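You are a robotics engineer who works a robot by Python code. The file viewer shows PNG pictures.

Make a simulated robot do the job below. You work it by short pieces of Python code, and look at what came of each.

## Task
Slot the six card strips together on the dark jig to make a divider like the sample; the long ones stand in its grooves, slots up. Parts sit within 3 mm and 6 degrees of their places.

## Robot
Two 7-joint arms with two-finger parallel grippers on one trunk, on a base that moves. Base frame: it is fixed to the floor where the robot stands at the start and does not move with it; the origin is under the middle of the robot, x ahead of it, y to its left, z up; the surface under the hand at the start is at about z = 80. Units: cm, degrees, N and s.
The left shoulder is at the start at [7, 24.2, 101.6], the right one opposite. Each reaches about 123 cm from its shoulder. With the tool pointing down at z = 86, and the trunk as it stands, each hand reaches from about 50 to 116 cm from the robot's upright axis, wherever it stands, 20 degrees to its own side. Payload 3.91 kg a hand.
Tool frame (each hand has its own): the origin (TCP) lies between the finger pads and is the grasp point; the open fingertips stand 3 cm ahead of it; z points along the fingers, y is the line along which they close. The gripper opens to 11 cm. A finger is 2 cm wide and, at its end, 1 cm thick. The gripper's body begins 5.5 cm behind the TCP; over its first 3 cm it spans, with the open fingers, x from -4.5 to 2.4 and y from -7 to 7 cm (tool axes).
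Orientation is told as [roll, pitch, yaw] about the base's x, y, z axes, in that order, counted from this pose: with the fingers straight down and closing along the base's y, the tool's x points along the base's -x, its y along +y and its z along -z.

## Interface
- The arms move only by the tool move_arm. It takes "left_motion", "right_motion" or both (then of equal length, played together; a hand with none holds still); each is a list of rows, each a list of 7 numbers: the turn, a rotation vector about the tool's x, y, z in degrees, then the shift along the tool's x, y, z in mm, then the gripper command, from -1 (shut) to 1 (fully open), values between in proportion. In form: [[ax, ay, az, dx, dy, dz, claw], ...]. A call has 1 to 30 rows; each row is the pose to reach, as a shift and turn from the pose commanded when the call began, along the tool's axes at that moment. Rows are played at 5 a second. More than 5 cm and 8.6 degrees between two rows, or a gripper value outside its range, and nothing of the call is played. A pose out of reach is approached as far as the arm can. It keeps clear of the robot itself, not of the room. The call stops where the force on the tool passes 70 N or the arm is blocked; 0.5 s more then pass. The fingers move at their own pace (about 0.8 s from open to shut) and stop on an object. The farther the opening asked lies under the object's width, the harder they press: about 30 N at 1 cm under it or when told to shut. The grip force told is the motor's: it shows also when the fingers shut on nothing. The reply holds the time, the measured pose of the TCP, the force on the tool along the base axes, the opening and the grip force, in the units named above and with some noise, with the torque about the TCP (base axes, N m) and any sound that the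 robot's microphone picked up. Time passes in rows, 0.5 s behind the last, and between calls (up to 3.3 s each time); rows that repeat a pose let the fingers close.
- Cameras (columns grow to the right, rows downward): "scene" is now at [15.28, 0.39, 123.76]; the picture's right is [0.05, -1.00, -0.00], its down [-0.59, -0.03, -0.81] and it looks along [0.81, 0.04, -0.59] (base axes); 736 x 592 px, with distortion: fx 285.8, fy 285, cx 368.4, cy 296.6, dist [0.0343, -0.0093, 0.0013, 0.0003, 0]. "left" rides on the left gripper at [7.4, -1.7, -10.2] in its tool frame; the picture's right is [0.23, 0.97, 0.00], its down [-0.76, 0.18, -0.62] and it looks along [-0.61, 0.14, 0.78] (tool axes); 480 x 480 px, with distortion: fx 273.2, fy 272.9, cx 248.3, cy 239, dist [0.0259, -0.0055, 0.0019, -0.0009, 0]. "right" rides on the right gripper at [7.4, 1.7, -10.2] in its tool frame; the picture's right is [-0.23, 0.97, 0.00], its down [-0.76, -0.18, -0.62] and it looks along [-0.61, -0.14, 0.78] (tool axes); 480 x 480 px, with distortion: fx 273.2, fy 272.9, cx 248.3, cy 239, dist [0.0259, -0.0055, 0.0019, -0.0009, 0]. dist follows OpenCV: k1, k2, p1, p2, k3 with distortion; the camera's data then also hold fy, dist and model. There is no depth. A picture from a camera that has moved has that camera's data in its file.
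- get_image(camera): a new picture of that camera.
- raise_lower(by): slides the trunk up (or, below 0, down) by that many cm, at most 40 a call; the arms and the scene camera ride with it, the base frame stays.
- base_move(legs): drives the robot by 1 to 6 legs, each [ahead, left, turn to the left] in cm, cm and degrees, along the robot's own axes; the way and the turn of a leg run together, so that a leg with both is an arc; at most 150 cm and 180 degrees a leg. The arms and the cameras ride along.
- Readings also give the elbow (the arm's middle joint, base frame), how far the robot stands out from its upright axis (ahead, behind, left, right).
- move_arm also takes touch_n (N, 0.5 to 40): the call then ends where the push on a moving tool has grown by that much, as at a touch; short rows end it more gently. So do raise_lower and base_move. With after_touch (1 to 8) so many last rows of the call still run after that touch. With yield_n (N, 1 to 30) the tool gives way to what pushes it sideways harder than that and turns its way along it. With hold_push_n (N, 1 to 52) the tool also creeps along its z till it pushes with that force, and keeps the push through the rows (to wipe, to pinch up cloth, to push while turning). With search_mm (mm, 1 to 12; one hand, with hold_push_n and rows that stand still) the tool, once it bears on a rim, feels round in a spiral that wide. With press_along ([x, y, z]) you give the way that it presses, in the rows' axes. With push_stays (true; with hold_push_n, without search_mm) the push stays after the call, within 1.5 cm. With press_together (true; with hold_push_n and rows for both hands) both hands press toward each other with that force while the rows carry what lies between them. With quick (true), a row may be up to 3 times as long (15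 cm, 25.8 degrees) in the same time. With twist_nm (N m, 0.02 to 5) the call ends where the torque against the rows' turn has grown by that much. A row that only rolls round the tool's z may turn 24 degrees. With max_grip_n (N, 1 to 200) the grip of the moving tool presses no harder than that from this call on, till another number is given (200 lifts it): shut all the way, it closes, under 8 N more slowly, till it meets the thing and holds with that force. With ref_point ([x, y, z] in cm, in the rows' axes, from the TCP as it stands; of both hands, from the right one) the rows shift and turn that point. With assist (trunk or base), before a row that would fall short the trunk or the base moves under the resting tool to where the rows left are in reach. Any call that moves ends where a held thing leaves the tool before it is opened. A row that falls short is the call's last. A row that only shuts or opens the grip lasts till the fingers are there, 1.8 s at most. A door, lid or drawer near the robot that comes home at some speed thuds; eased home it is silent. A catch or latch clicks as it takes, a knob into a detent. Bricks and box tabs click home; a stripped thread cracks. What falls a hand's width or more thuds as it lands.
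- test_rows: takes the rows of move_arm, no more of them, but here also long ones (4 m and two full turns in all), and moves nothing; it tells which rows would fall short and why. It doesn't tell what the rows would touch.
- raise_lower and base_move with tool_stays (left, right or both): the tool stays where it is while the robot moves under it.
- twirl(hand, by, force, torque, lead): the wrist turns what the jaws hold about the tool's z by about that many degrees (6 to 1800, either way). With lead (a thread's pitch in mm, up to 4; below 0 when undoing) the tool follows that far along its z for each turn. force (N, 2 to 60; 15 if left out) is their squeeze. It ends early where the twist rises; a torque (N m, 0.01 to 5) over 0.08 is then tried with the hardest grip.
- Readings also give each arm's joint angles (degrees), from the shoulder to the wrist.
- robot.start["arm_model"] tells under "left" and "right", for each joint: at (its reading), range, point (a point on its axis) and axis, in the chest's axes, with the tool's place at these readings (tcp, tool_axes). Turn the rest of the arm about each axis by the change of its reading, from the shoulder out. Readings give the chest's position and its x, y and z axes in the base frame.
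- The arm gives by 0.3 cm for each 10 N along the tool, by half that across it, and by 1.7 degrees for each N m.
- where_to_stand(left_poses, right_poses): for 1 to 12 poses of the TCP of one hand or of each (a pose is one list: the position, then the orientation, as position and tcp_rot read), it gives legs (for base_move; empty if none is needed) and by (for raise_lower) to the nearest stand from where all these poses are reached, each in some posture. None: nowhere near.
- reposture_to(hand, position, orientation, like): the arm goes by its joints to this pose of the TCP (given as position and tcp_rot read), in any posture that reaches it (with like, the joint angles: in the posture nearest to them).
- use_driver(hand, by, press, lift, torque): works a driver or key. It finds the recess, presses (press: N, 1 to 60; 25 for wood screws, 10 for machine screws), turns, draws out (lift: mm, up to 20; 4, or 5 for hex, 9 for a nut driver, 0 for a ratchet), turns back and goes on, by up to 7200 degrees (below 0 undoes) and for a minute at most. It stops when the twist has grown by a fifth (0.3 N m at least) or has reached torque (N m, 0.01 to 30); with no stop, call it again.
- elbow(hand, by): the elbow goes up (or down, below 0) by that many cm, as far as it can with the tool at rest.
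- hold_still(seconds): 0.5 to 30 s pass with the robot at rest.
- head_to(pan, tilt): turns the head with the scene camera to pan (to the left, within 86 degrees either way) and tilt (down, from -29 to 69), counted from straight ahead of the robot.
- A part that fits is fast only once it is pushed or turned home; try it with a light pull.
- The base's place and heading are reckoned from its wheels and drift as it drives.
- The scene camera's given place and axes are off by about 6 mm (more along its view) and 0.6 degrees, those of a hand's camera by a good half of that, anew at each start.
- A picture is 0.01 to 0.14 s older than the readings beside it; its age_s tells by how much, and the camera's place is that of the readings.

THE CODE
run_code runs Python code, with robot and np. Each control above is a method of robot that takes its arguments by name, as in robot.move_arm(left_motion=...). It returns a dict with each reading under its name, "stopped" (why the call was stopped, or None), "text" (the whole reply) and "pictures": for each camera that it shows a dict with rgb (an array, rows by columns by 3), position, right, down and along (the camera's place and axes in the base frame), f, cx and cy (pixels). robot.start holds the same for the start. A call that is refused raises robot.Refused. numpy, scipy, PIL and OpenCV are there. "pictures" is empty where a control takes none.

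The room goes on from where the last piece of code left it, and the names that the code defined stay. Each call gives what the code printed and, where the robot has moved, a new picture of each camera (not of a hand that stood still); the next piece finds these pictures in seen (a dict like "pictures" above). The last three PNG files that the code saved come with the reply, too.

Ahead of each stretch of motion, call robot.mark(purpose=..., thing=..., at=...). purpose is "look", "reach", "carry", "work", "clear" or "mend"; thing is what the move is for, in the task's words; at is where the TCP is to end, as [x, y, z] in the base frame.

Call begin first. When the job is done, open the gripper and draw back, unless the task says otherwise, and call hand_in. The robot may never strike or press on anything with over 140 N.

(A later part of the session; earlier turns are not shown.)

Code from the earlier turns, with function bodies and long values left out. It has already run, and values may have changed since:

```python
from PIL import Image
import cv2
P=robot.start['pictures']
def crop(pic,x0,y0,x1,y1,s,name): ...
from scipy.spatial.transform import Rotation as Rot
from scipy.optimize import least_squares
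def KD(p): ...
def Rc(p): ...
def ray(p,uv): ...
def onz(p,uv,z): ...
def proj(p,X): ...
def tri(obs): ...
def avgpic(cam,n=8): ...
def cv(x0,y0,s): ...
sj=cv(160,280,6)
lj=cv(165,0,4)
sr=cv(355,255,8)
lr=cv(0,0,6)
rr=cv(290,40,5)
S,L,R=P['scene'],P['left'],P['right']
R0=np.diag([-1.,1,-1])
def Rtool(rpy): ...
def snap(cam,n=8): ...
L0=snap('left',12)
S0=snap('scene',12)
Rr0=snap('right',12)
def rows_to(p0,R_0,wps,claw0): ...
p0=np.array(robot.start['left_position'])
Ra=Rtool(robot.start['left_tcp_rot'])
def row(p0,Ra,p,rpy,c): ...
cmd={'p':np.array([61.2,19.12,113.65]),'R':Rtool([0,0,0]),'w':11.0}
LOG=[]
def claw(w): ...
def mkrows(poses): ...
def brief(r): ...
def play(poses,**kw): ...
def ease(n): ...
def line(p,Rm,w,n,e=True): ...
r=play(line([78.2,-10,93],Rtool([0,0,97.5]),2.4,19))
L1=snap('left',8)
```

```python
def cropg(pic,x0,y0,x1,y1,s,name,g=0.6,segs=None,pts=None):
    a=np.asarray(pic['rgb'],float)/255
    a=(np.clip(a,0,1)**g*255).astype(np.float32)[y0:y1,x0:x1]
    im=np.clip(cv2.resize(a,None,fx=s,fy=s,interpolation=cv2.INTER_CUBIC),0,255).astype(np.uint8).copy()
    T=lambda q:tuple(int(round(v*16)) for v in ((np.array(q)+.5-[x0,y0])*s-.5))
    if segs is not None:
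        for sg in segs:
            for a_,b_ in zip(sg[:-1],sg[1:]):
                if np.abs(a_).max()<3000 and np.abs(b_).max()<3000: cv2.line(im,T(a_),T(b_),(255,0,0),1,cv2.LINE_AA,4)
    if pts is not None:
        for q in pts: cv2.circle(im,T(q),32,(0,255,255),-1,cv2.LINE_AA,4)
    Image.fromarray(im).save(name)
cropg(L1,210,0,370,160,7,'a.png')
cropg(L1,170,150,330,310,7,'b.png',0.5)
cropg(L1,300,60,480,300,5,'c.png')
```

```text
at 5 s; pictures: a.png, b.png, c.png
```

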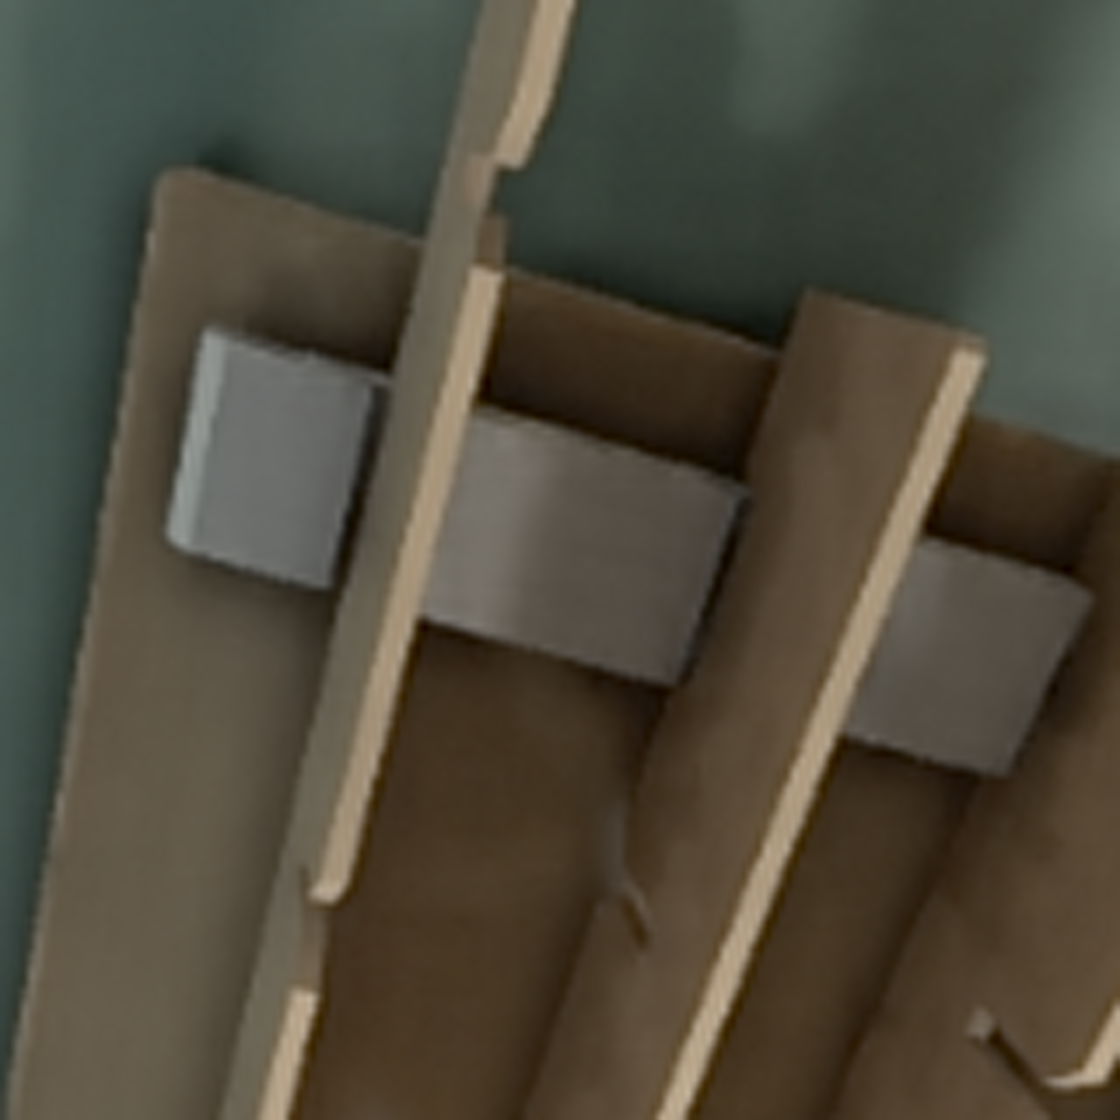

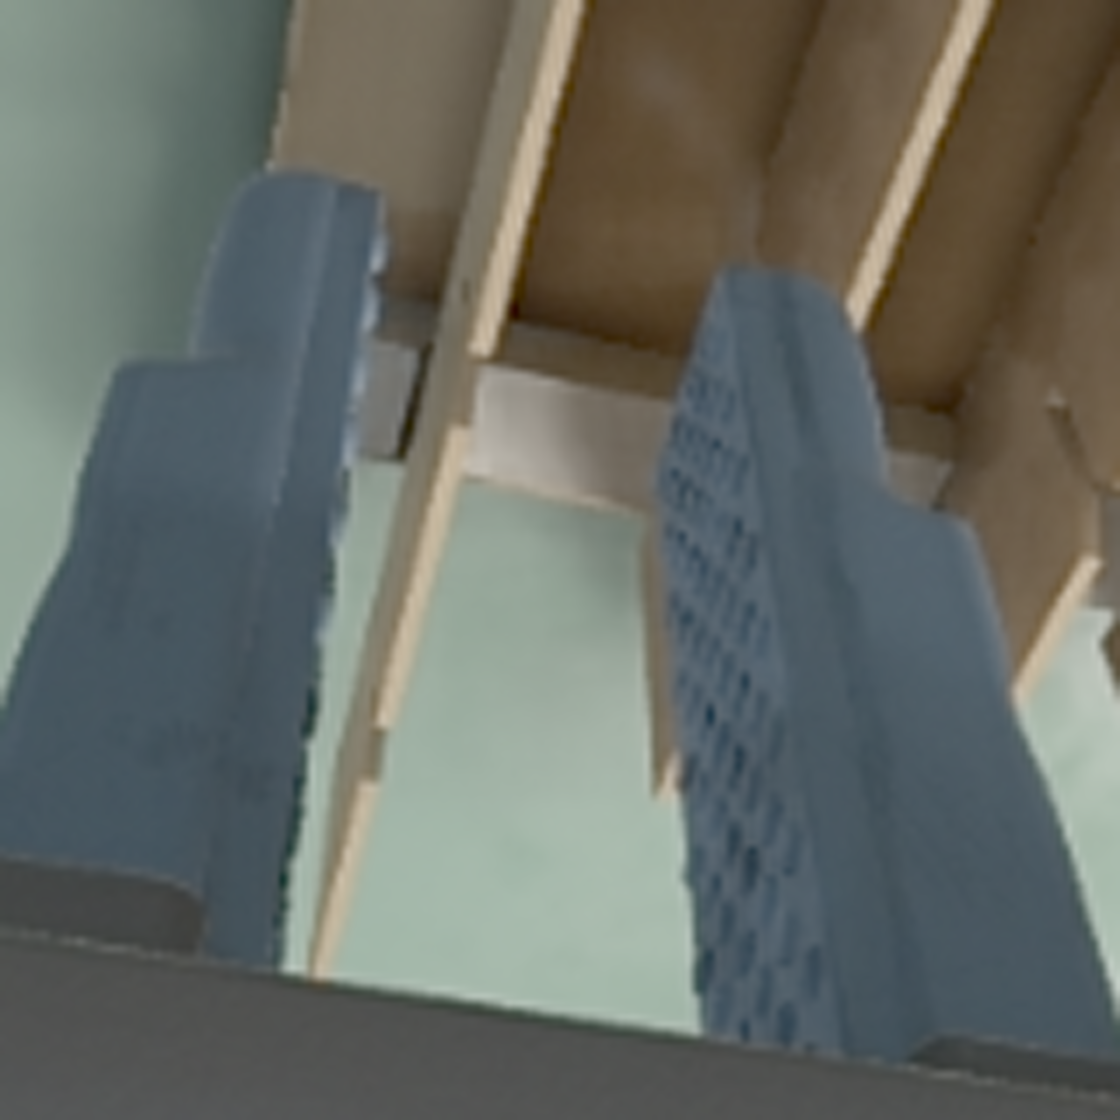

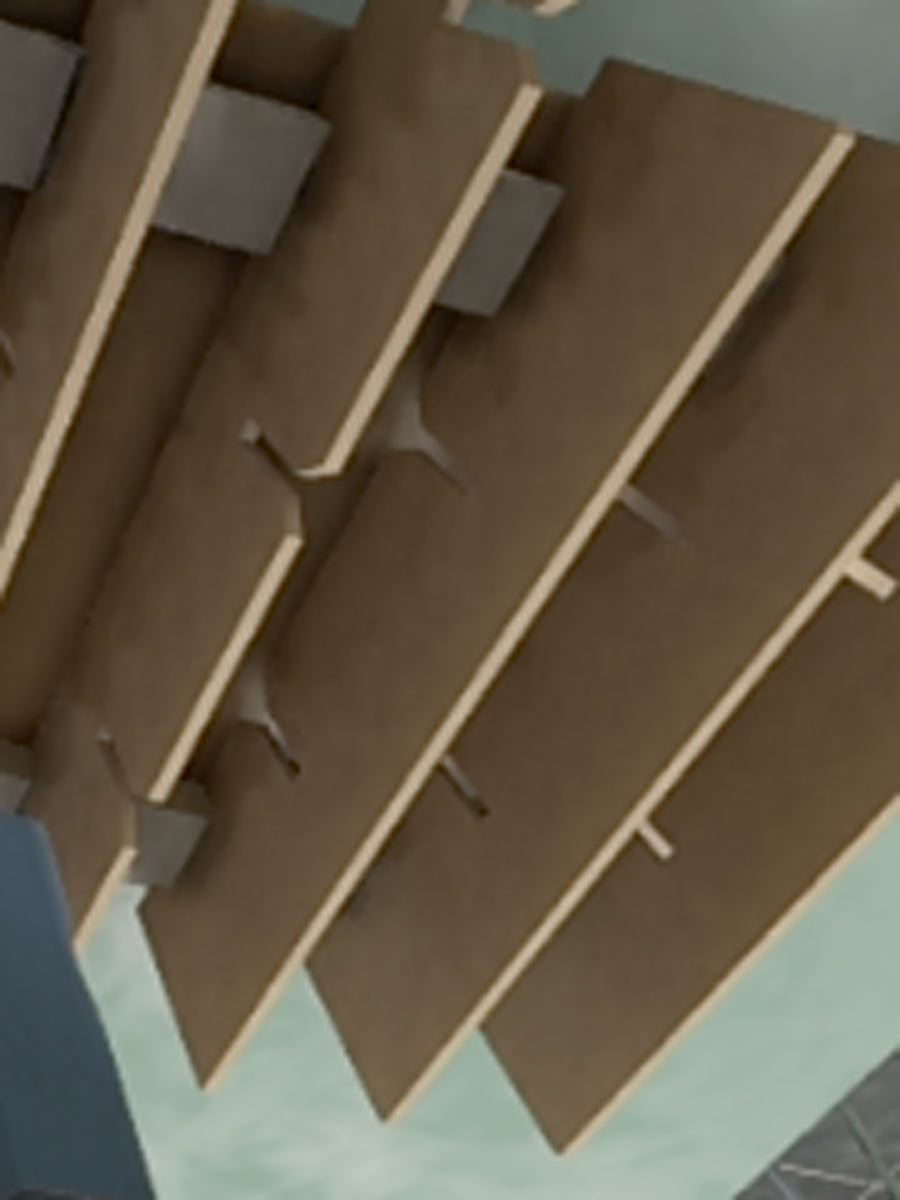

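```python
ms=[]
for p,rd in ((L0,robot.start),(L1,LOG[-1][1])):
    Rt=Rtool(rd['left_tcp_rot']); print(Rt.T@(p['position']-np.array(rd['left_position']))); print((Rt.T@Rc(p)).T.round(4).tolist())
a=np.array([-0.6085,0.1415,0.7808]);a/=np.linalg.norm(a); rt=np.array([0.1415,0.6085,0]);rt/=np.linalg.norm(rt)
MR=np.stack([rt,np.cross(a,rt),a],1); MT=np.array([7.4,-1.72,-10.2])
def toolpose(p):
    Rt=Rc(p)@MR.T; return np.array(p['position'])-Rt@MT,Rt
def rpy(Rt): return Rot.from_matrix(Rt@R0).as_euler('xyz',degrees=True)
for p in (L0,L1): t,Rt=toolpose(p); print(t,rpy(Rt))
def fingersegs(p,w,q=None):
    t,Rt=toolpose(p); out=[]
    for s in (-1,1):
        X=np.array([[1,s*w/2,-3],[1,s*w/2,3],[-1,s*w/2,3],[-1,s*w/2,-3]])
        out.append(proj(q or p,X@Rt.T+t))
    return out
cropg(L1,170,150,330,310,7,'a.png',0.5,fingersegs(L1,2.39))
cropg(L0,20,140,160,280,7,'b.png',0.6,fingersegs(L0,11))
cropg(L0,320,190,460,330,7,'c.png',0.5,fingersegs(L0,11))
```

```text
[  7.426  -1.65  -10.164]
[[0.2264, 0.974, -0.0009], [-0.7598, 0.176, -0.6258], [-0.6094, 0.1424, 0.7799]]
[  7.303  -1.747 -10.187]
[[0.2282, 0.9736, 0.0014], [-0.7608, 0.1792, -0.6238], [-0.6076, 0.1413, 0.7816]]
[ 61.176  19.162 113.625] [ 0.07   0.134 -0.006]
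[78.069 -9.812 93.108] [-0.193  0.052 97.703]
at 5 s; pictures: a.png, b.png, c.png
```

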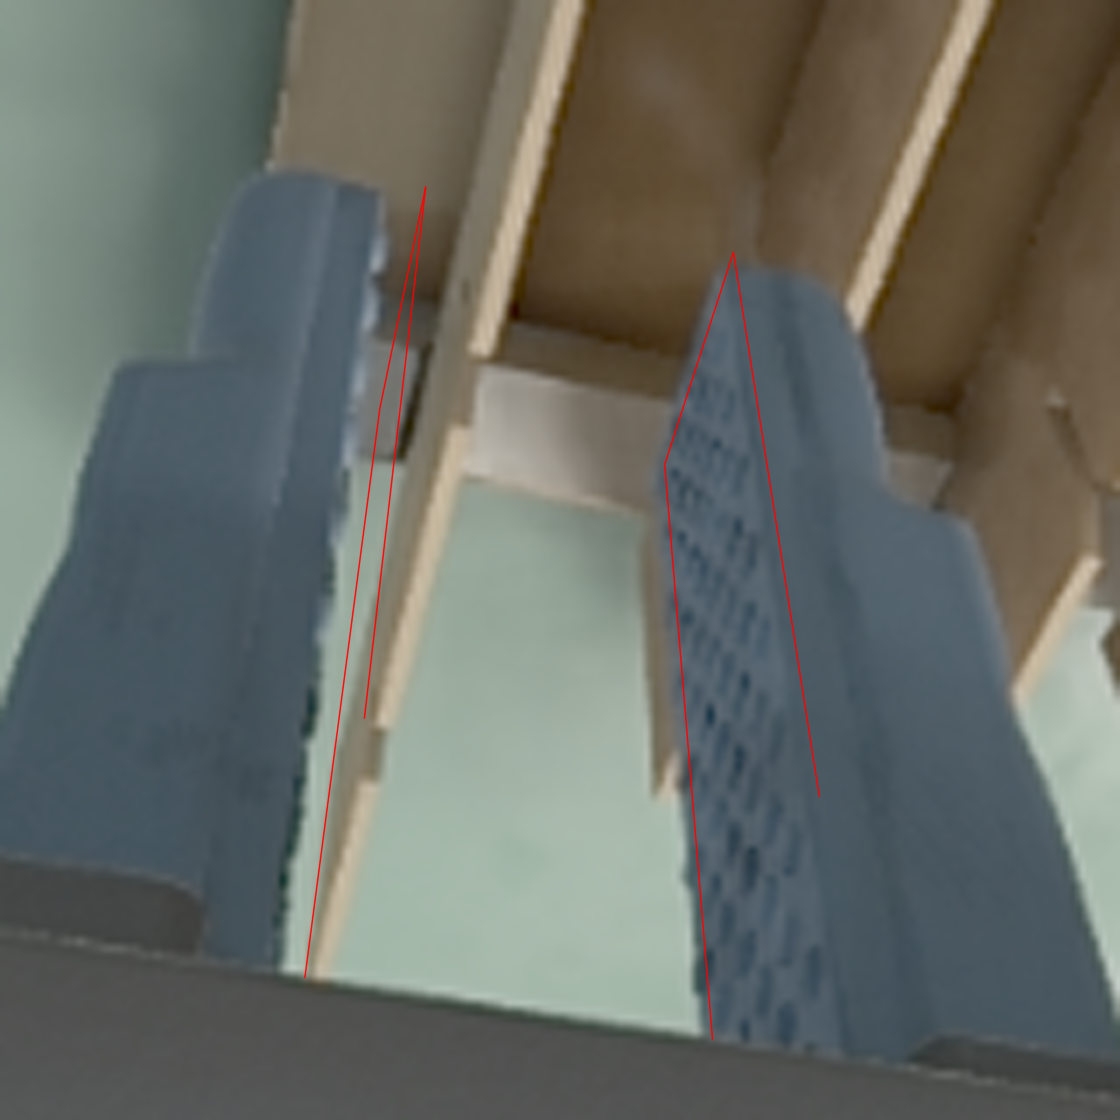

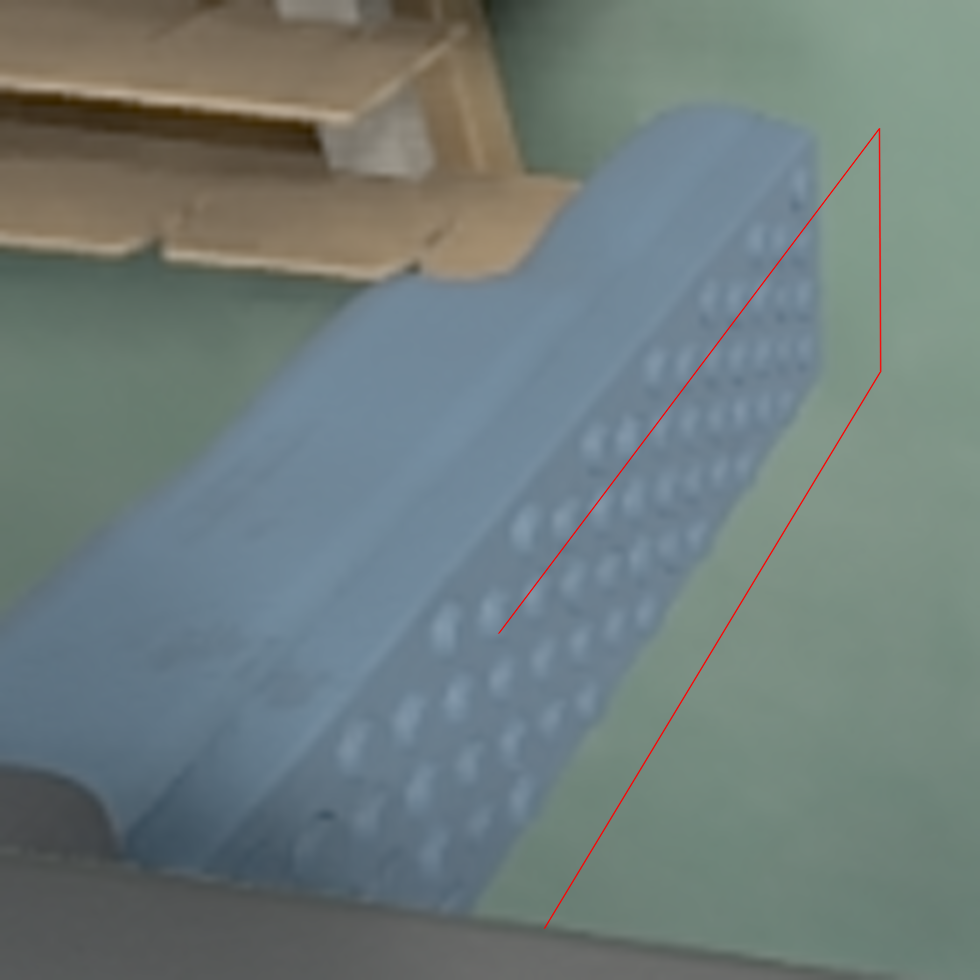

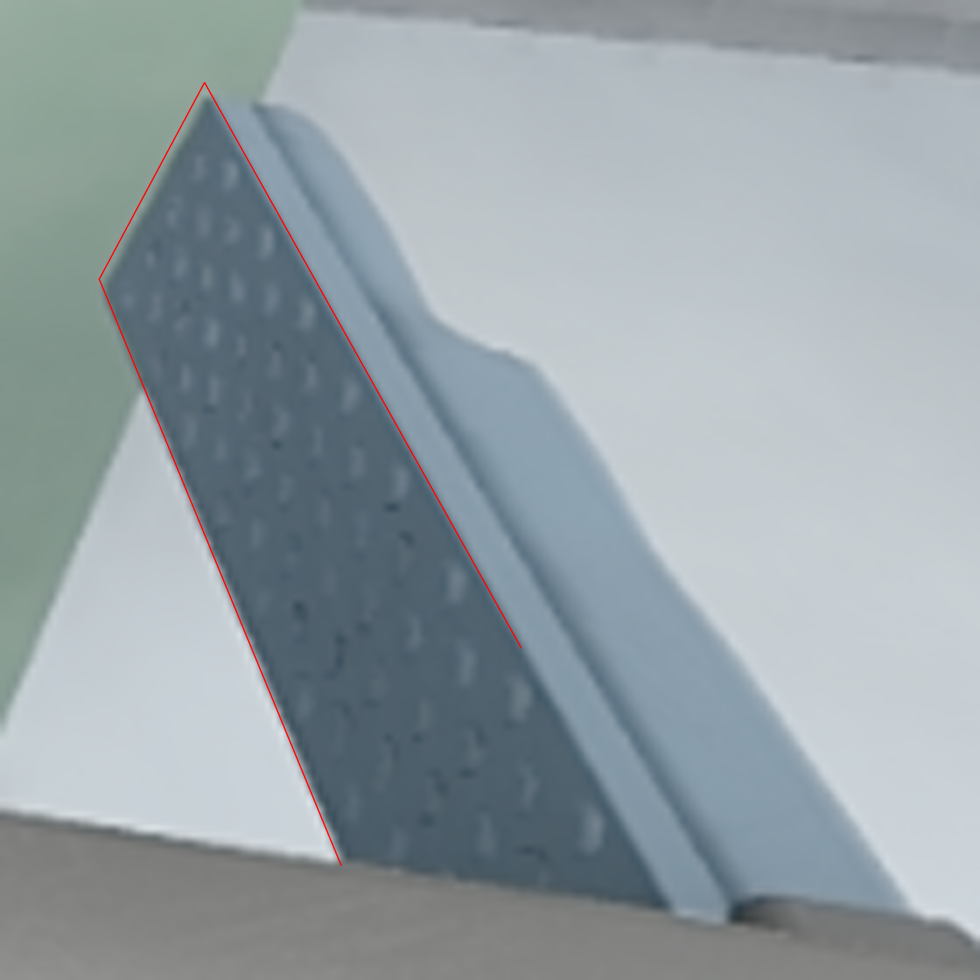

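```python
PR={}  # name -> [value, prior mean, prior sd]
def par(n,v,sd): PR[n]=[float(v),float(v),float(sd)]
for c,st,sa in (('left',.35,.35),('right',.35,.35),('scene',.7,.6)):
    for i in range(3): par(f'{c}_t{i}',0,st); par(f'{c}_r{i}',0,sa)
V={}
def addview(n,cam,p,st=.03,sa=.05):
    V[n]=(cam,p)
    for i in range(3): par(f'{n}_t{i}',0,st); par(f'{n}_r{i}',0,sa)
def val(): return {k:v[0] for k,v in PR.items()}
def view(n,q=None,own=True):
    q=q or val(); cam,p=V[n]
    return corr(cam,p,q,n if own else None)
def corr(cam,p,q=None,n=None):
    q=q or val()
    if '_R' not in p: p['_R']=Rc(p)
    Rm=p['_R']; t=np.array([q[f'{cam}_t{i}'] for i in range(3)]); r=np.array([q[f'{cam}_r{i}'] for i in range(3)])
    if n: t=t+[q[f'{n}_t{i}'] for i in range(3)]; r=r+[q[f'{n}_r{i}'] for i in range(3)]
    R2=Rm@cv2.Rodrigues(np.radians(r))[0]
    o=dict(p); o.update(position=p['position']+Rm@t,right=R2[:,0],down=R2[:,1],along=R2[:,2],_R=R2); return o
def fproj(p,X):
    c=(np.atleast_2d(X)-p['position'])@p['_R']; x=c[:,0]/c[:,2];y=c[:,1]/c[:,2];r2=x*x+y*y;k1,k2,p1,p2,_=p['dist'];k=1+k1*r2+k2*r2*r2
    return np.stack([p['f']*(x*k+2*p1*x*y+p2*(r2+2*x*x))+p['cx'],p['fy']*(y*k+p1*(r2+2*y*y)+2*p2*x*y)+p['cy']],1)
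addview('L0','left',L0);addview('L1','left',L1);addview('S0','scene',S0);addview('R0','right',Rr0)
par('H',5,1);par('T',.22,.1);par('LL',12.5,1);par('LS',7.5,1);par('p',5,.5);par('fw',.5,.3);par('zr',81.2,1);par('yr',8,3)
par('fx',1,.03);par('fz',3,.05);par('fe',0.1,.2)
for i in range(1,7):
    par(f'x{i}',61.2+3.45*(i-1),3);par(f'y{i}',-12+.4*(i-1),3);par(f'a{i}',0,.2);par(f'l{i}',0,1.0)
def sframe(q,i):
    a=np.radians(q['yr']+q[f'a{i}']);l=np.radians(q[f'l{i}'])
    u=np.array([-np.sin(a),np.cos(a),0]);n=np.array([np.cos(a),np.sin(a),0]);z=np.array([0,0,1.])
    return np.array([q[f'x{i}'],q[f'y{i}'],q['zr']]),u,n*np.cos(l)-z*np.sin(l),z*np.cos(l)+n*np.sin(l)
def sp(i,u,n,z):  # u expression, n in half thickness, z in heights
    cu=compile(u,'','eval')
    def f(q):
        o,U,N,Z=sframe(q,i); return o+U*eval(cu,{},q)+N*n*q['T']/2+Z*z*q['H']
    return f
def fp(vn,w,sx,sy):
    t,Rt=toolpose(V[vn][1])
    return lambda q:t+Rt@np.array([sx*q['fx'],sy*(w/2+q['fe']),q['fz']])
OBS=[]
def ob(vn,f,uv,sd=.5,own=True,tag='',nrm=None): OBS.append((vn,f,np.array(uv),sd,own,tag,nrm))
A=cv(210,0,7);B=cv(170,150,7);C=cv(300,60,5)
for i,u,n,z,uv in [(5,'-LS',1,1,A(950,348)),(5,'-LS',-1,1,A(987,357)),(5,'-LS',1,0,A(806,290)),(6,'-1.5*p+fw',1,1,A(470,264)),(6,'-1.5*p+fw',-1,1,A(504,271)),(6,'-.5*p+fw',0,1,A(305,990)),(6,'-.5*p-fw',0,1,A(333,885)),
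  (6,'.5*p-fw',0,1,B(482,355)),(6,'.5*p+fw',0,1,B(459,428)),(6,'1.5*p-fw',0,1,B(383,729)),(6,'1.5*p+fw',0,1,B(369,781)),(5,'LS',0,1,B(664,797)),
  (4,'-1.5*p+fw',0,1,C(532,87)),(4,'-.5*p-fw',0,1,C(332,472)),(4,'-.5*p+fw',0,1,C(292,537)),(4,'.5*p-fw',0,1,C(155,800)),(4,'.5*p+fw',0,1,C(129,850)),
  (3,'-LS',0,1,C(846,133)),(3,'-LS',1,0,C(607,58)),(3,'LS',0,1,C(208,1090)),(3,'LS',1,0,C(138,908)),(2,'LS',0,1,C(390,1122)),(1,'LS',0,1,C(565,1155))]:
    ob('L1',sp(i,u,n,z),uv,tag=f'{i} {u} {z}')
for i,u,n,z,uv in [(1,'LS',0,1,(188,198)),(2,'LS',0,1,(255,423)),(3,'LS',0,1,(322,618)),(4,'LL',0,1,(615,820)),(5,'LS',0,1,(418,943)),(1,'LS',0,0,(337,187)),(2,'LS',0,0,(392,390)),(3,'LS',0,0,(442,568)),(4,'LL',0,0,(697,745)),(5,'LS',0,0,(520,868)),
  (4,'1.5*p-fw',0,1,(362,788)),(4,'1.5*p+fw',0,1,(397,793)),(4,'.5*p-fw',0,1,(112,760)),(4,'.5*p+fw',0,1,(147,764)),(6,'.5*p-fw',0,1,(228,1053)),(6,'.5*p+fw',0,1,(262,1058)),(6,'-.5*p+fw',0,1,(35,1032))]:
    ob('L0',sp(i,u,n,z),lr(*uv),.6,tag=f'{i} {u} {z}')
for i,u,n,z,uv in [(1,'LS',0,1,(383,490)),(1,'-LS',0,1,(964,468)),(2,'LS',0,1,(360,405)),(2,'-LS',0,1,(917,391)),(3,'LS',0,1,(338,332)),(3,'-LS',0,1,(872,315)),(4,'LL',0,1,(150,270)),(4,'LL',0,0,(150,410)),(4,'-LL',0,1,(1005,243)),(4,'-LL',0,0,(970,382)),(5,'LS',0,1,(310,203)),(6,'-LL',0,1,(924,126)),(6,'LL',0,1,(135,150))]:
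    ob('S0',sp(i,u,n,z),sr(*uv),.6,tag=f'{i} {u} {z}')
for i,u,n,z,uv in [(1,'-LS',0,1,(255,515)),(1,'-LS',0,0,(195,437)),(2,'-LS',0,0,(219,570)),(3,'-LS',0,0,(239,690)),(4,'-LL',0,1,(113,952)),(4,'-LL',0,0,(80,845)),(6,'-LL',0,1,(165,1130)),(6,'-LL',0,0,(126,1017)),(5,'-LS',0,1,(333,996))]:
    ob('R0',sp(i,u,n,z),rr(*uv),.6,tag=f'{i} {u} {z}')
F1=cv(20,140,7);F2=cv(320,190,7)
for vn,w,sx,sy,uv in [('L1',2.39,1,-1,B(378,192)),('L1',2.39,1,1,B(724,266)),('L1',2.39,-1,1,B(657,470)),('L0',11,1,-1,F1(815,133)),('L0',11,-1,-1,F1(822,378)),('L0',11,1,1,F2(208,95)),('L0',11,-1,1,F2(103,288))]:
    ob(vn,fp(vn,w,sx,sy),uv,.5,False,'finger')
def resid(q):
    cache={};out=[]
    for vn,f,uv,sd,own,tag,nrm in OBS:
        if (vn,own) not in cache: cache[vn,own]=view(vn,q,own)
        X=f(q)
        if nrm is None: out.append(fproj(cache[vn,own],X)[0]-uv)
        else:
            # X is two points of a 3D line: distance of the pixel's ray from it
            p=cache[vn,own]; nn=np.cross(X[0]-p['position'],X[1]-p['position'])@p['_R']
            out.append(np.array([p['f']*(nn@nrm)/np.hypot(nn[0],nn[1]),0]))
    return np.array(out)
def solve(free=None,show=1.2):
    ks=list(free or PR); x0=np.array([PR[k][0] for k in ks]); m=np.array([PR[k][1] for k in ks]); s=np.array([PR[k][2] for k in ks]); sd=np.array([o[3] for o in OBS])[:,None]; q0=val()
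    def fun(x):
        q=dict(q0);q.update(zip(ks,x)); return np.r_[(resid(q)/sd).ravel(),(x-m)/s]
    sol=least_squares(fun,x0,x_scale=s,method='lm',xtol=1e-5,ftol=1e-5)
    for k,v in zip(ks,sol.x): PR[k][0]=float(v)
    cov=np.linalg.inv(sol.jac.T@sol.jac); global SD; SD=dict(zip(ks,np.sqrt(np.diag(cov))))
    e=resid(val()); print('rms',np.sqrt((e**2).mean()),'cost',2*sol.cost)
    for o,r_ in zip(OBS,e):
        if np.abs(r_).max()>show: print(o[0],o[5],r_)
def showp(ks): print(', '.join(f"{k}={PR[k][0]:.3f}±{SD.get(k,0):.3f}" for k in ks))
import time;t_=time.time();solve();print(time.time()-t_)
showp([k for k in PR if k.split('_')[0] not in V])
```

```text
rms 0.3294784430086699 cost 59.97697907436871
0.8782327175140381
left_t0=0.218±0.029, left_r0=-0.220±0.124, left_t1=-0.157±0.046, left_r1=-0.082±0.094, left_t2=0.291±0.075, left_r2=0.112±0.094, right_t0=0.438±0.182, right_r0=-0.066±0.263, right_t1=-0.125±0.194, right_r1=0.282±0.252, right_t2=0.225±0.189, right_r2=0.294±0.250, scene_t0=0.459±0.349, scene_r0=0.418±0.324, scene_t1=0.069±0.369, scene_r1=-0.142±0.304, scene_t2=0.420±0.315, scene_r2=-0.398±0.215, H=4.945±0.045, T=0.244±0.023, LL=12.425±0.046, LS=7.420±0.023, p=5.003±0.017, fw=0.435±0.010, zr=81.848±0.098, yr=6.889±0.151, fx=0.975±0.012, fz=2.988±0.049, fe=0.120±0.020, x1=61.191±0.069, y1=-11.767±0.061, a1=0.058±0.173, l1=0.389±0.546, x2=64.572±0.068, y2=-11.376±0.060, a2=-0.068±0.177, l2=0.003±0.611, x3=67.942±0.056, y3=-10.956±0.049, a3=0.043±0.139, l3=0.358±0.415, x4=71.235±0.067, y4=-10.544±0.045, a4=0.004±0.136, l4=0.995±0.614, x5=74.694±0.050, y5=-10.136±0.045, a5=-0.008±0.140, l5=0.147±0.393, x6=78.019±0.082, y6=-9.738±0.043, a6=-0.034±0.135, l6=0.477±0.862
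at 5 s; pictures: none, as the robot has not moved
```

```python
par('jx',59.5,3);par('jy',24.7,3);par('jz',83.3,1);par('ja',7,3);par('bw',1.3,.3);par('bl',4.6,.5);par('bu',10,.5);par('s0',12.8,.5);par('s1',14.2,.5);par('sl',5,.5);par('bh',1.5,.5);par('JU',14.5,1);par('JN',9.5,1);par('gw',.35,.2)
def jframe(q):
    a=np.radians(q['ja']); return np.array([q['jx'],q['jy'],q['jz']]),np.array([-np.sin(a),np.cos(a),0]),np.array([np.cos(a),np.sin(a),0])
def jp(u,n,z='0'):
    c=compile(f'({u},{n},{z})','','eval')
    def f(q):
        o,U,N=jframe(q);a,b,z_=eval(c,{},q); return o+U*a+N*b+np.array([0,0,z_])
    return f
for u,n,z,uv in [('JU','-JN','-bh',(1049,52)),('JU','JN','-bh',(805,663)),('-JU','JN','-bh',(78,589)),
  ('-bu-bw','bl','0',(149,467)),('-bu+bw','bl','0',(226,473)),('-bw','bl','0',(441,499)),('bw','bl','0',(516,505)),('bu-bw','bl','0',(723,531)),('bu+bw','bl','0',(795,537)),
  ('-bu-bw','-bl','0',(150,160)),('-bu+bw','-bl','0',(240,169)),('-bw','-bl','0',(488,205)),('bw','-bl','0',(573,215)),('bu-bw','-bl','0',(811,245)),('bu+bw','-bl','0',(895,256)),
  ('-s1','-sl','0',(63,137)),('-s1','sl','0',(76,466)),('s1','-sl','0',(977,257)),('s1','sl','0',(857,552))]:
    ob('L0',jp(u,n,z),lj(*uv),.6,tag=f'jig {u} {n}')
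for u,n,z,uv in [('JU','-JN','-bh',(70,535)),('JU','JN','-bh',(307,158)),('-JU','JN','-bh',(1043,131)),('-JU','-JN','-bh',(1026,485)),('-s1','sl','0',(1027,176)),('-bw','bl','0',(681,195)),('bw','bl','0',(607,198)),('-bu-bw','bl','0',(958,185)),('-bu+bw','bl','0',(885,186)),('bu-bw','bl','0',(396,205)),('bu+bw','bl','0',(320,209))]:
    ob('S0',jp(u,n,z),sj(*uv),.6,tag=f'jig {u} {n}')
solve();showp([k for k in PR if k.split('_')[0] not in V])
def sync(p): cmd['p'],cmd['R']=toolpose(p)
q=val();o,U,N,Z=sframe(q,6)
GD=2.5 # finger depth on strip
tgt=o+Z*(q['H']-1.2); tgt[2]=q['zr']+q['H']-GD+3
print(tgt,q['yr']+q['a6'])
```

```text
rms 0.31496966148793665 cost 74.07795708064351
left_t0=0.210±0.028, left_r0=-0.175±0.121, left_t1=-0.147±0.045, left_r1=-0.052±0.091, left_t2=0.296±0.075, left_r2=0.110±0.092, right_t0=0.421±0.182, right_r0=-0.060±0.263, right_t1=-0.136±0.193, right_r1=0.280±0.252, right_t2=0.212±0.188, right_r2=0.289±0.249, scene_t0=0.280±0.269, scene_r0=0.276±0.273, scene_t1=-0.064±0.312, scene_r1=-0.023±0.219, scene_t2=0.288±0.149, scene_r2=-0.388±0.146, H=4.948±0.045, T=0.245±0.023, LL=12.442±0.043, LS=7.427±0.023, p=5.007±0.017, fw=0.435±0.010, zr=81.823±0.096, yr=6.890±0.149, fx=0.975±0.012, fz=2.989±0.049, fe=0.119±0.020, x1=61.175±0.068, y1=-11.770±0.061, a1=0.054±0.172, l1=0.399±0.545, x2=64.559±0.067, y2=-11.378±0.060, a2=-0.070±0.177, l2=0.013±0.611, x3=67.928±0.055, y3=-10.957±0.049, a3=0.034±0.139, l3=0.362±0.415, x4=71.219±0.067, y4=-10.542±0.044, a4=0.002±0.136, l4=1.067±0.612, x5=74.687±0.049, y5=-10.133±0.044, a5=-0.001±0.140, l5=0.152±0.393, x6=78.014±0.082, y6=-9.733±0.043, a6=-0.024±0.135, l6=0.500±0.862, jx=59.781±0.074, jy=24.750±0.067, jz=83.301±0.166, ja=6.931±0.121, bw=1.327±0.021, bl=4.258±0.027, bu=10.163±0.047, s0=12.800±0.500, s1=13.983±0.066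, sl=4.511±0.038, bh=1.495±0.094, JU=14.409±0.065, JN=9.389±0.048, gw=0.350±0.200
[78.047 -9.729 87.271] 6.865894008853572
at 5 s; pictures: none, as the robot has not moved
```

```python
sync(L1)
robot.mark(purpose='reach',thing='far long card strip',at=tgt.round(2).tolist())
Rg=Rtool([0,0,96.87])
ps=line(tgt,Rg,1.8,7); ps+= [(tgt,Rg,0.9),(tgt,Rg,0.0)]
r=play(ps)
L2=snap('left',8); t,Rt=toolpose(L2); print(t,rpy(Rt))
cropg(L2,0,0,480,360,2,'a.png')
```

```text
{'left_position': [78.09, -9.74, 87.32], 'left_tcp_rot': [0.3, 0.1, 96.6], 'left_contact_force': [1.7, -0.5, 1.1], 'left_mean force': [0.7, 0.21, 0.57], 'left_ft_torque': [0.01, -0.05, 0.06], 'left_gripper_width': 0.1, 'left_grip_force': 30.7, 'left_joint angles': [103.1, 17.2, -101.3, 91.5, -77.8, 82.1, -11.1]} t 7.3 stopped None [('left_mean force', [0.7, 0.21, 0.57]), ('right_mean force', [-0.02, 0.08, -0.37])]
[78.142 -9.713 87.292] [ 0.173  0.181 96.618]
at 7 s; pictures: scene, left, a.png
```

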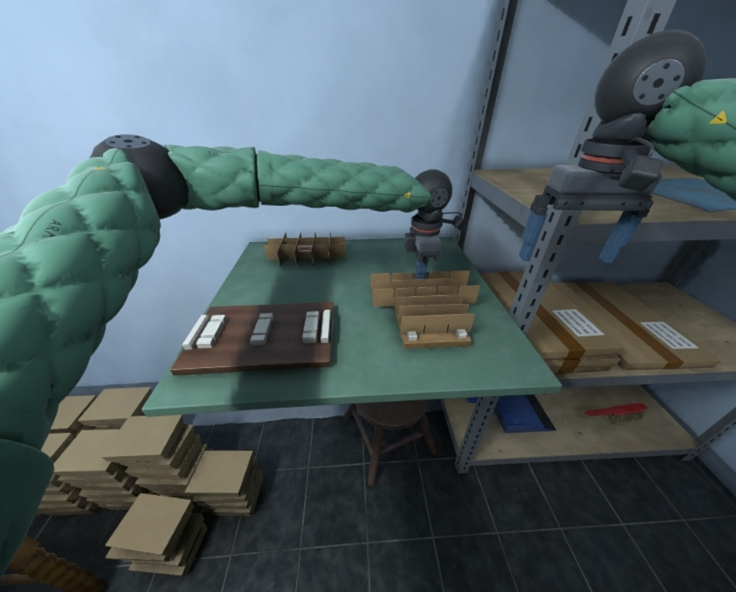

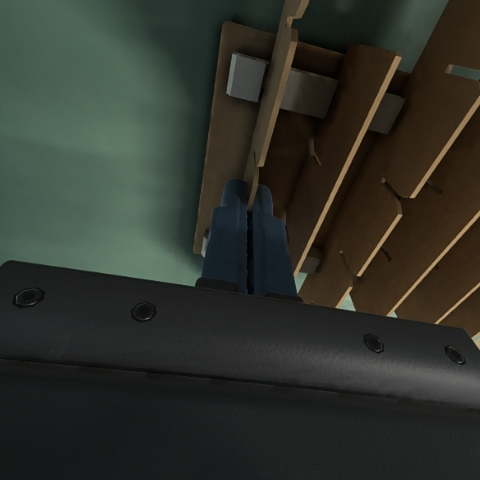

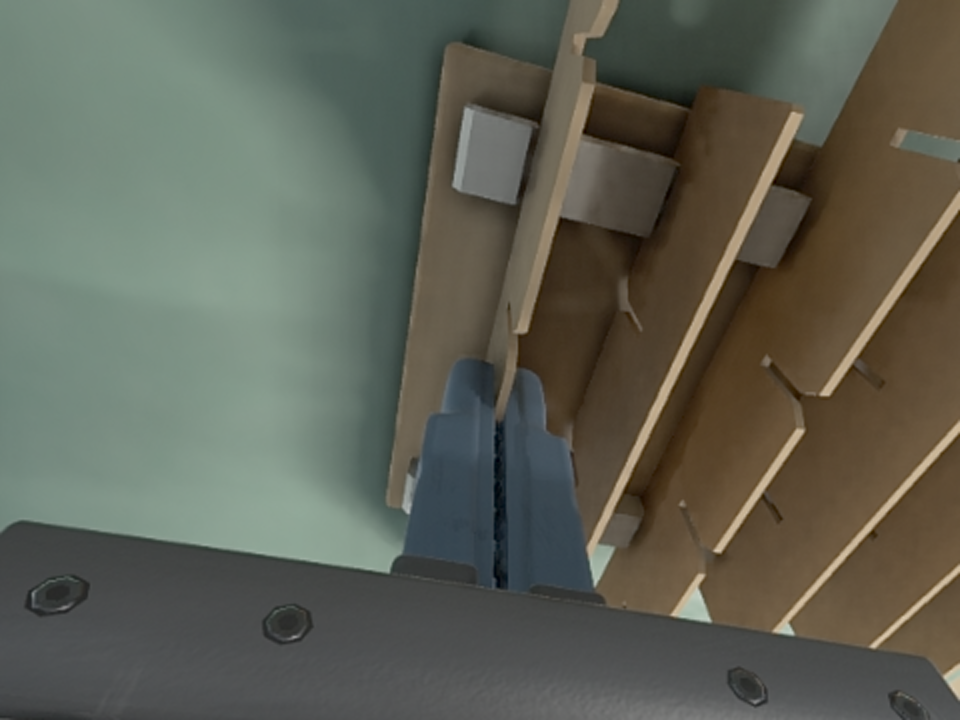

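```python
par('sw',.16,.05);par('fd',.7,.3);par('sd',2.55,.3)
addview('L2','left',L2)
def outline(q,long):
    H=q['H'];Lh=q['LL'] if long else q['LS'];cs=[-1.5,-.5,.5,1.5] if long else [-.5,.5]
    pts=[(-Lh,0),(-Lh,H)]
    for c in cs:
        c=c*q['p'];pts+=[(c-q['fw'],H),(c-q['sw'],H-q['fd']),(c-q['sw'],H-q['sd']),(c+q['sw'],H-q['sd']),(c+q['sw'],H-q['fd']),(c+q['fw'],H)]
    pts+=[(Lh,H),(Lh,0),(-Lh,0)]
    pts=np.array(pts)
    if not long: pts[:,1]=H-pts[:,1]
    return pts
def dens(X,n=6): return np.concatenate([np.linspace(a,b,n,endpoint=False) for a,b in zip(X[:-1],X[1:])]+[X[-1:]])
def pseg(p,X):
    X=dens(np.array(X),12);c=(X-p['position'])@p['_R'];uv=fproj(p,X);bad=(c[:,2]<.5)|(np.hypot(c[:,0],c[:,1])>1.7*c[:,2]);uv[bad]=1e5;return uv
def stripsegs(p,fr,long,q,sides=(1,)):
    o,U,N,Z=fr;ol=outline(q,long)
    return [pseg(p,o+ol[:,:1]*U+ol[:,1:]*Z+N*s*q['T']/2) for s in sides]
q=val();p=view('L2')
sg=sum([stripsegs(p,sframe(q,i),i in(4,6),q) for i in (3,4,5,6)],[])
cropg(L2,210,0,420,180,5,'a.png',.55,sg);cropg(L2,210,0,420,180,5,'b.png',.55);cropg(L2,230,130,440,340,5,'c.png',.55)
```

```text
at 7 s; pictures: a.png, b.png, c.png
```

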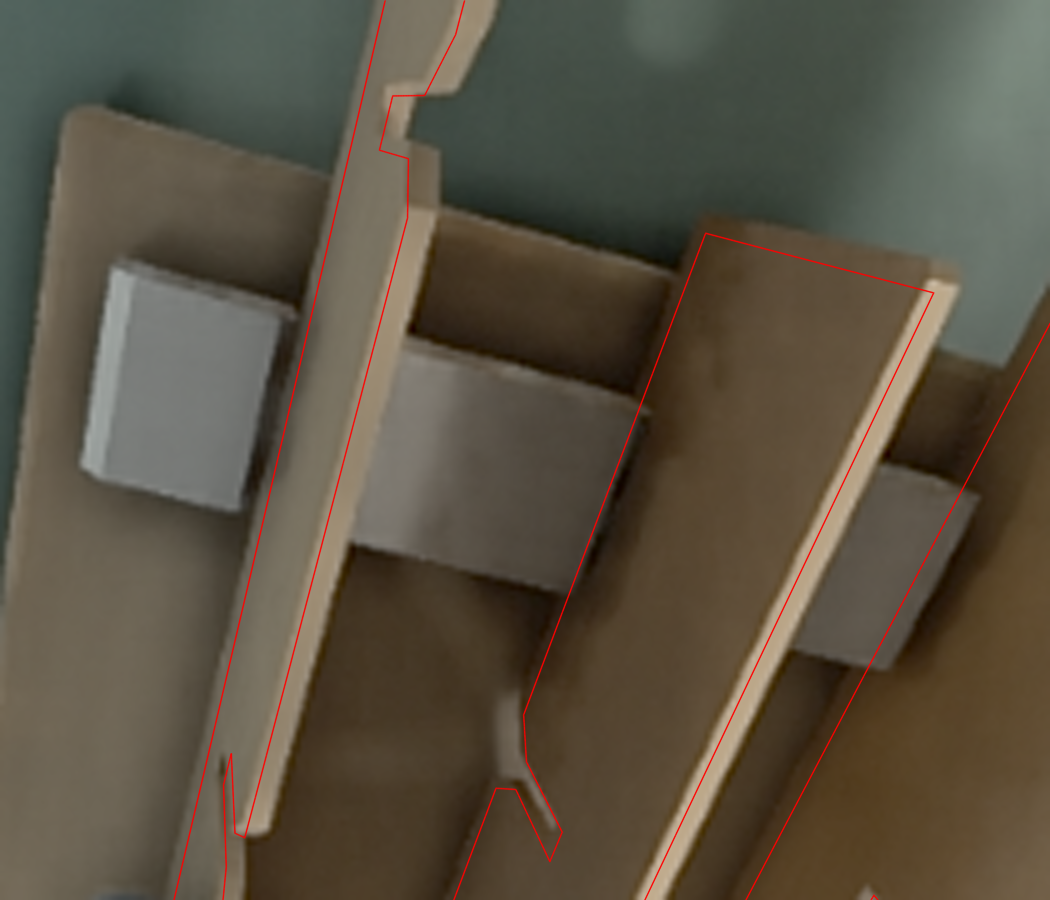

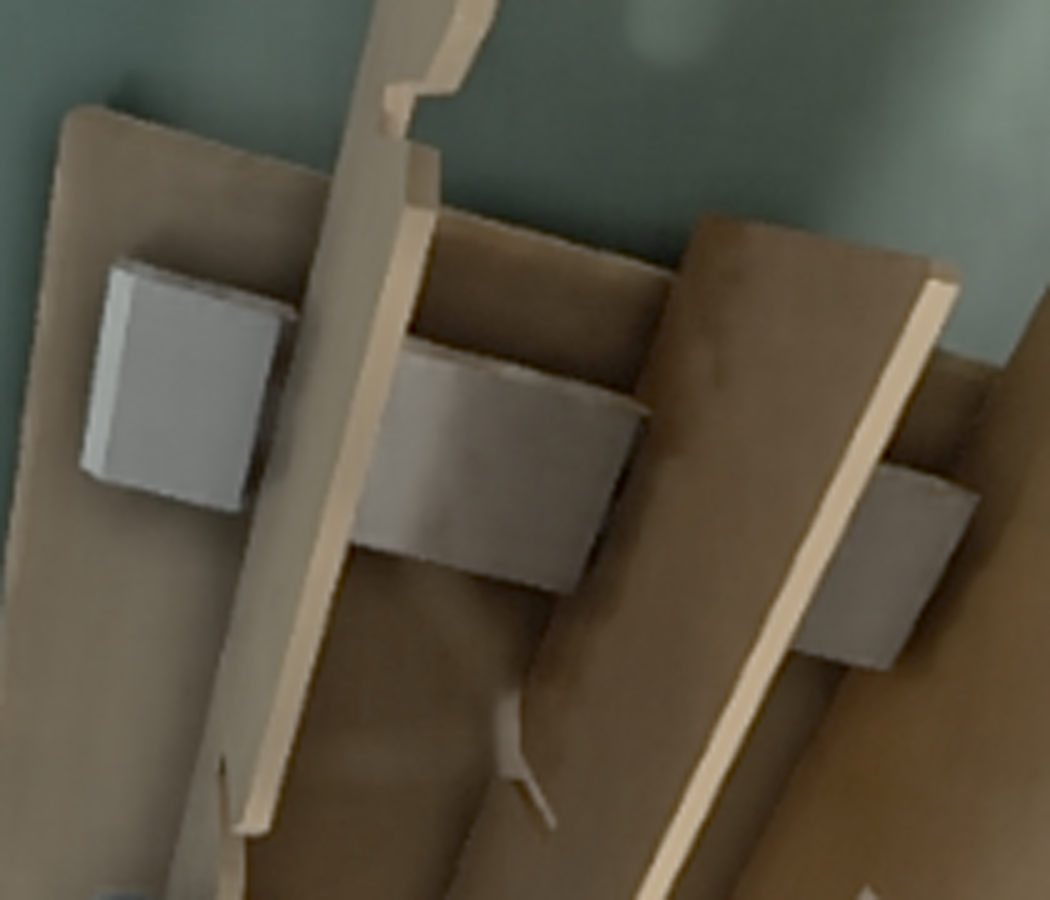

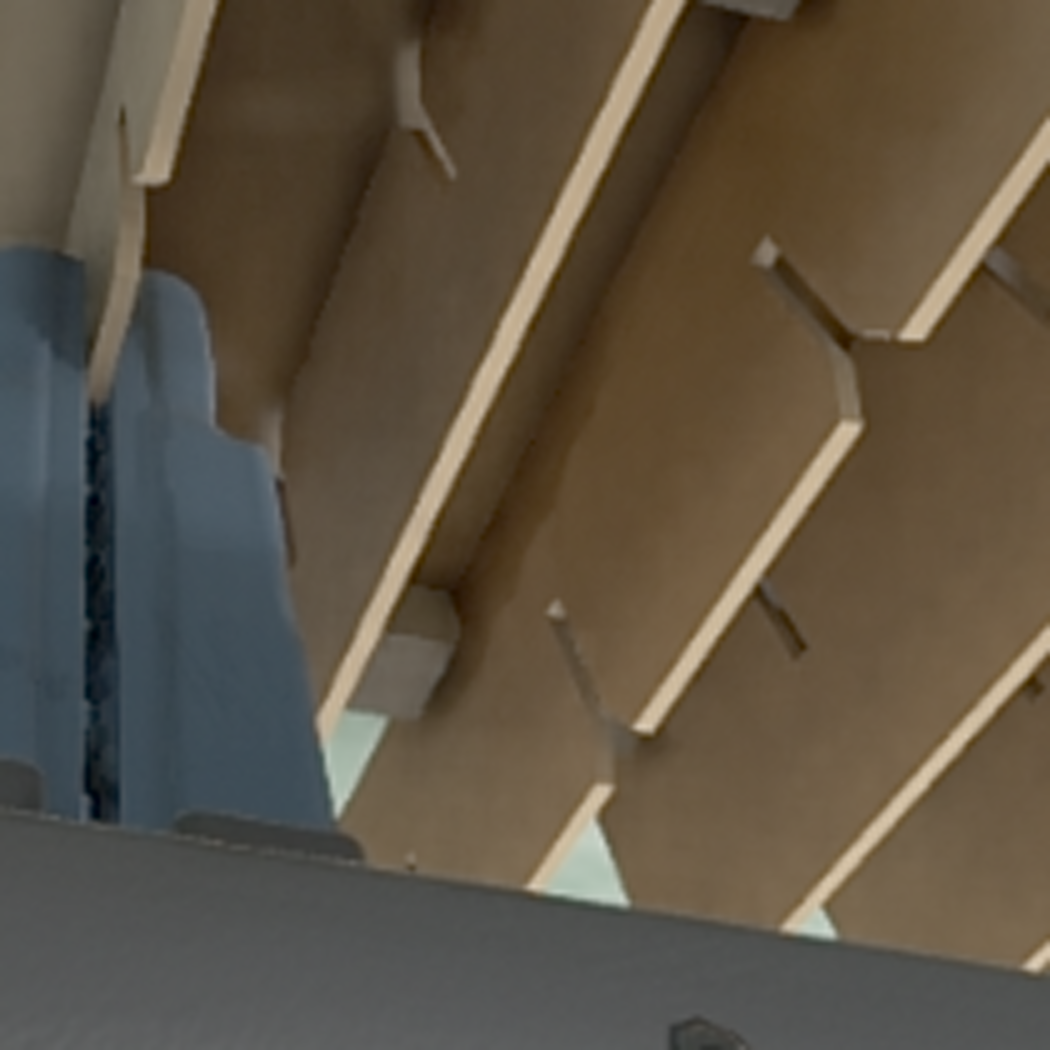

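```python
for vn in V:
    for i in range(3): PR[f'{vn}_t{i}'][2]=.04;PR[f'{vn}_r{i}'][2]=.07
A=cv(210,0,5);C=cv(230,130,5)
for i,u,n,z,uv in [(5,'-LS',1,1,A(928,279)),(5,'-LS',-1,1,A(960,286)),(4,'-.5*p-fw',0,1,C(910,340)),(4,'-.5*p+fw',0,1,C(853,421)),(4,'.5*p-fw',0,1,C(643,732)),(4,'.5*p+fw',0,1,C(604,785))]:
    ob('L2',sp(i,u,n,z),uv,tag=f'{i} {u} {z}')
solve();showp([k for k in PR if k.split('_')[0] not in V and k[:5] not in('right','scene')])
def path(pts,Rm,w,n,rad=3,rot=(0,1),wr=(0,1)):
    pts=[cmd['p']]+[np.array(p,float) for p in pts]; X=[pts[0]]
    for j,(a,b,c) in enumerate(zip(pts[:-2],pts[1:-1],pts[2:])):
        ra=rad[j] if isinstance(rad,list) else (rad,rad)
        p0=b+(a-b)/np.linalg.norm(a-b)*ra[0];p2=b+(c-b)/np.linalg.norm(c-b)*ra[1]
        X+=[(1-s)**2*p0+2*s*(1-s)*b+s*s*p2 for s in np.linspace(0,1,20)]
    X=np.array(X+[pts[-1]]);d=np.r_[0,np.cumsum(np.linalg.norm(np.diff(X,axis=0),axis=1))];d/=d[-1]
    rv=Rot.from_matrix(cmd['R'].T@Rm).as_rotvec();out=[]
    def tz(x): # trapezoid speed profile
        x=float(np.clip(x,0,1));k=.2;v=1/(1-k)
        return v*x*x/(2*k) if x<k else (1-v*(1-x)**2/(2*k) if x>1-k else v*(x-k/2))
    for j,s in enumerate(ease(n)):
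        tt=(j+1)/n
        out.append((np.array([np.interp(s,d,X[:,k]) for k in range(3)]),cmd['R']@Rot.from_rotvec(rv*tz((tt-rot[0])/(rot[1]-rot[0]))).as_matrix(),cmd['w']+(w-cmd['w'])*tz((tt-wr[0])/(wr[1]-wr[0]))))
    return out
q=val();o,U,N=jframe(q);g=o+N*q['p']/2
hov=np.array([g[0],g[1],89.9]);print(hov)
ps=path([[*cmd['p'][:2],95.5],[*hov[:2],94],hov],Rtool([0,0,90+q['ja']]),0,22,[(3,6),(8,2.5)],(.3,.9))
print(np.array([p[0] for p in ps]))
robot.mark(purpose='carry',thing='long card strip to the far groove of the jig',at=hov.round(2).tolist())
r=play(ps)
L3=snap('left',8);S3=snap('scene',8); t,Rt=toolpose(L3); print(t,rpy(Rt))
cropg(L3,130,0,400,160,4,'a.png');cropg(L3,130,140,400,300,4,'b.png');cropg(S3,160,260,350,380,6,'c.png',.8)
```

```text
rms 0.30730293435378503 cost 78.0553159555396
left_t0=0.213±0.031, left_r0=-0.129±0.121, left_t1=-0.135±0.045, left_r1=-0.060±0.102, left_t2=0.297±0.075, left_r2=0.104±0.094, H=4.957±0.045, T=0.233±0.017, LL=12.458±0.043, LS=7.436±0.023, p=5.018±0.017, fw=0.438±0.008, zr=81.774±0.094, yr=6.872±0.155, fx=0.974±0.012, fz=2.989±0.049, fe=0.119±0.020, x1=61.186±0.067, y1=-11.799±0.060, a1=0.054±0.172, l1=0.445±0.545, x2=64.574±0.067, y2=-11.405±0.059, a2=-0.068±0.177, l2=0.052±0.610, x3=67.951±0.054, y3=-10.980±0.048, a3=0.024±0.138, l3=0.303±0.413, x4=71.240±0.066, y4=-10.563±0.044, a4=-0.001±0.133, l4=1.071±0.611, x5=74.720±0.049, y5=-10.156±0.043, a5=0.010±0.138, l5=0.117±0.379, x6=78.046±0.082, y6=-9.750±0.044, a6=-0.023±0.135, l6=0.500±0.862, jx=59.768±0.077, jy=24.763±0.072, jz=83.267±0.165, ja=6.972±0.126, bw=1.328±0.021, bl=4.262±0.027, bu=10.173±0.047, s0=12.800±0.500, s1=13.996±0.066, sl=4.515±0.038, bh=1.497±0.094, JU=14.424±0.065, JN=9.399±0.048, gw=0.350±0.200, sw=0.160±0.050, fd=0.700±0.300, sd=2.550±0.300
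[62.258 25.067 89.9  ]
[[78.047 -9.729 87.557]
 [78.047 -9.729 88.378]
 [78.047 -9.729 89.681]
 [78.047 -9.729 91.413]
 [77.962 -9.541 93.49 ]
 [77.186 -7.832 94.91 ]
 [76.086 -5.408 95.276]
 [74.885 -2.759 95.2  ]
 [73.617  0.035 95.079]
 [72.305  2.926 94.954]
 [70.97   5.867 94.828]
 [69.636  8.807 94.701]
 [68.324 11.699 94.576]
 [67.056 14.493 94.456]
 [65.855 17.141 94.342]
 [64.743 19.591 94.19 ]
 [63.749 21.782 93.87 ]
 [62.914 23.622 93.29 ]
 [62.35  24.865 92.268]
 [62.258 25.067 91.007]
 [62.258 25.067 90.186]
 [62.258 25.067 89.9  ]]
{'left_position': [62.39, 25.08, 90.05], 'left_tcp_rot': [0.4, 0.1, 96.5], 'left_contact_force': [0.4, 0.5, -0.6], 'left_ft_torque': [0.02, 0.02, 0.02], 'left_gripper_width': 0.1, 'left_grip_force': 30.2, 'left_joint angles': [109.0, 58.7, -102.6, 124.4, -80.0, 87.4, -19.0]} t 12.6 stopped None []
[62.329 25.035 89.858] [ 0.278  0.084 96.558]
at 13 s; pictures: scene, left, a.png, b.png, c.png
```

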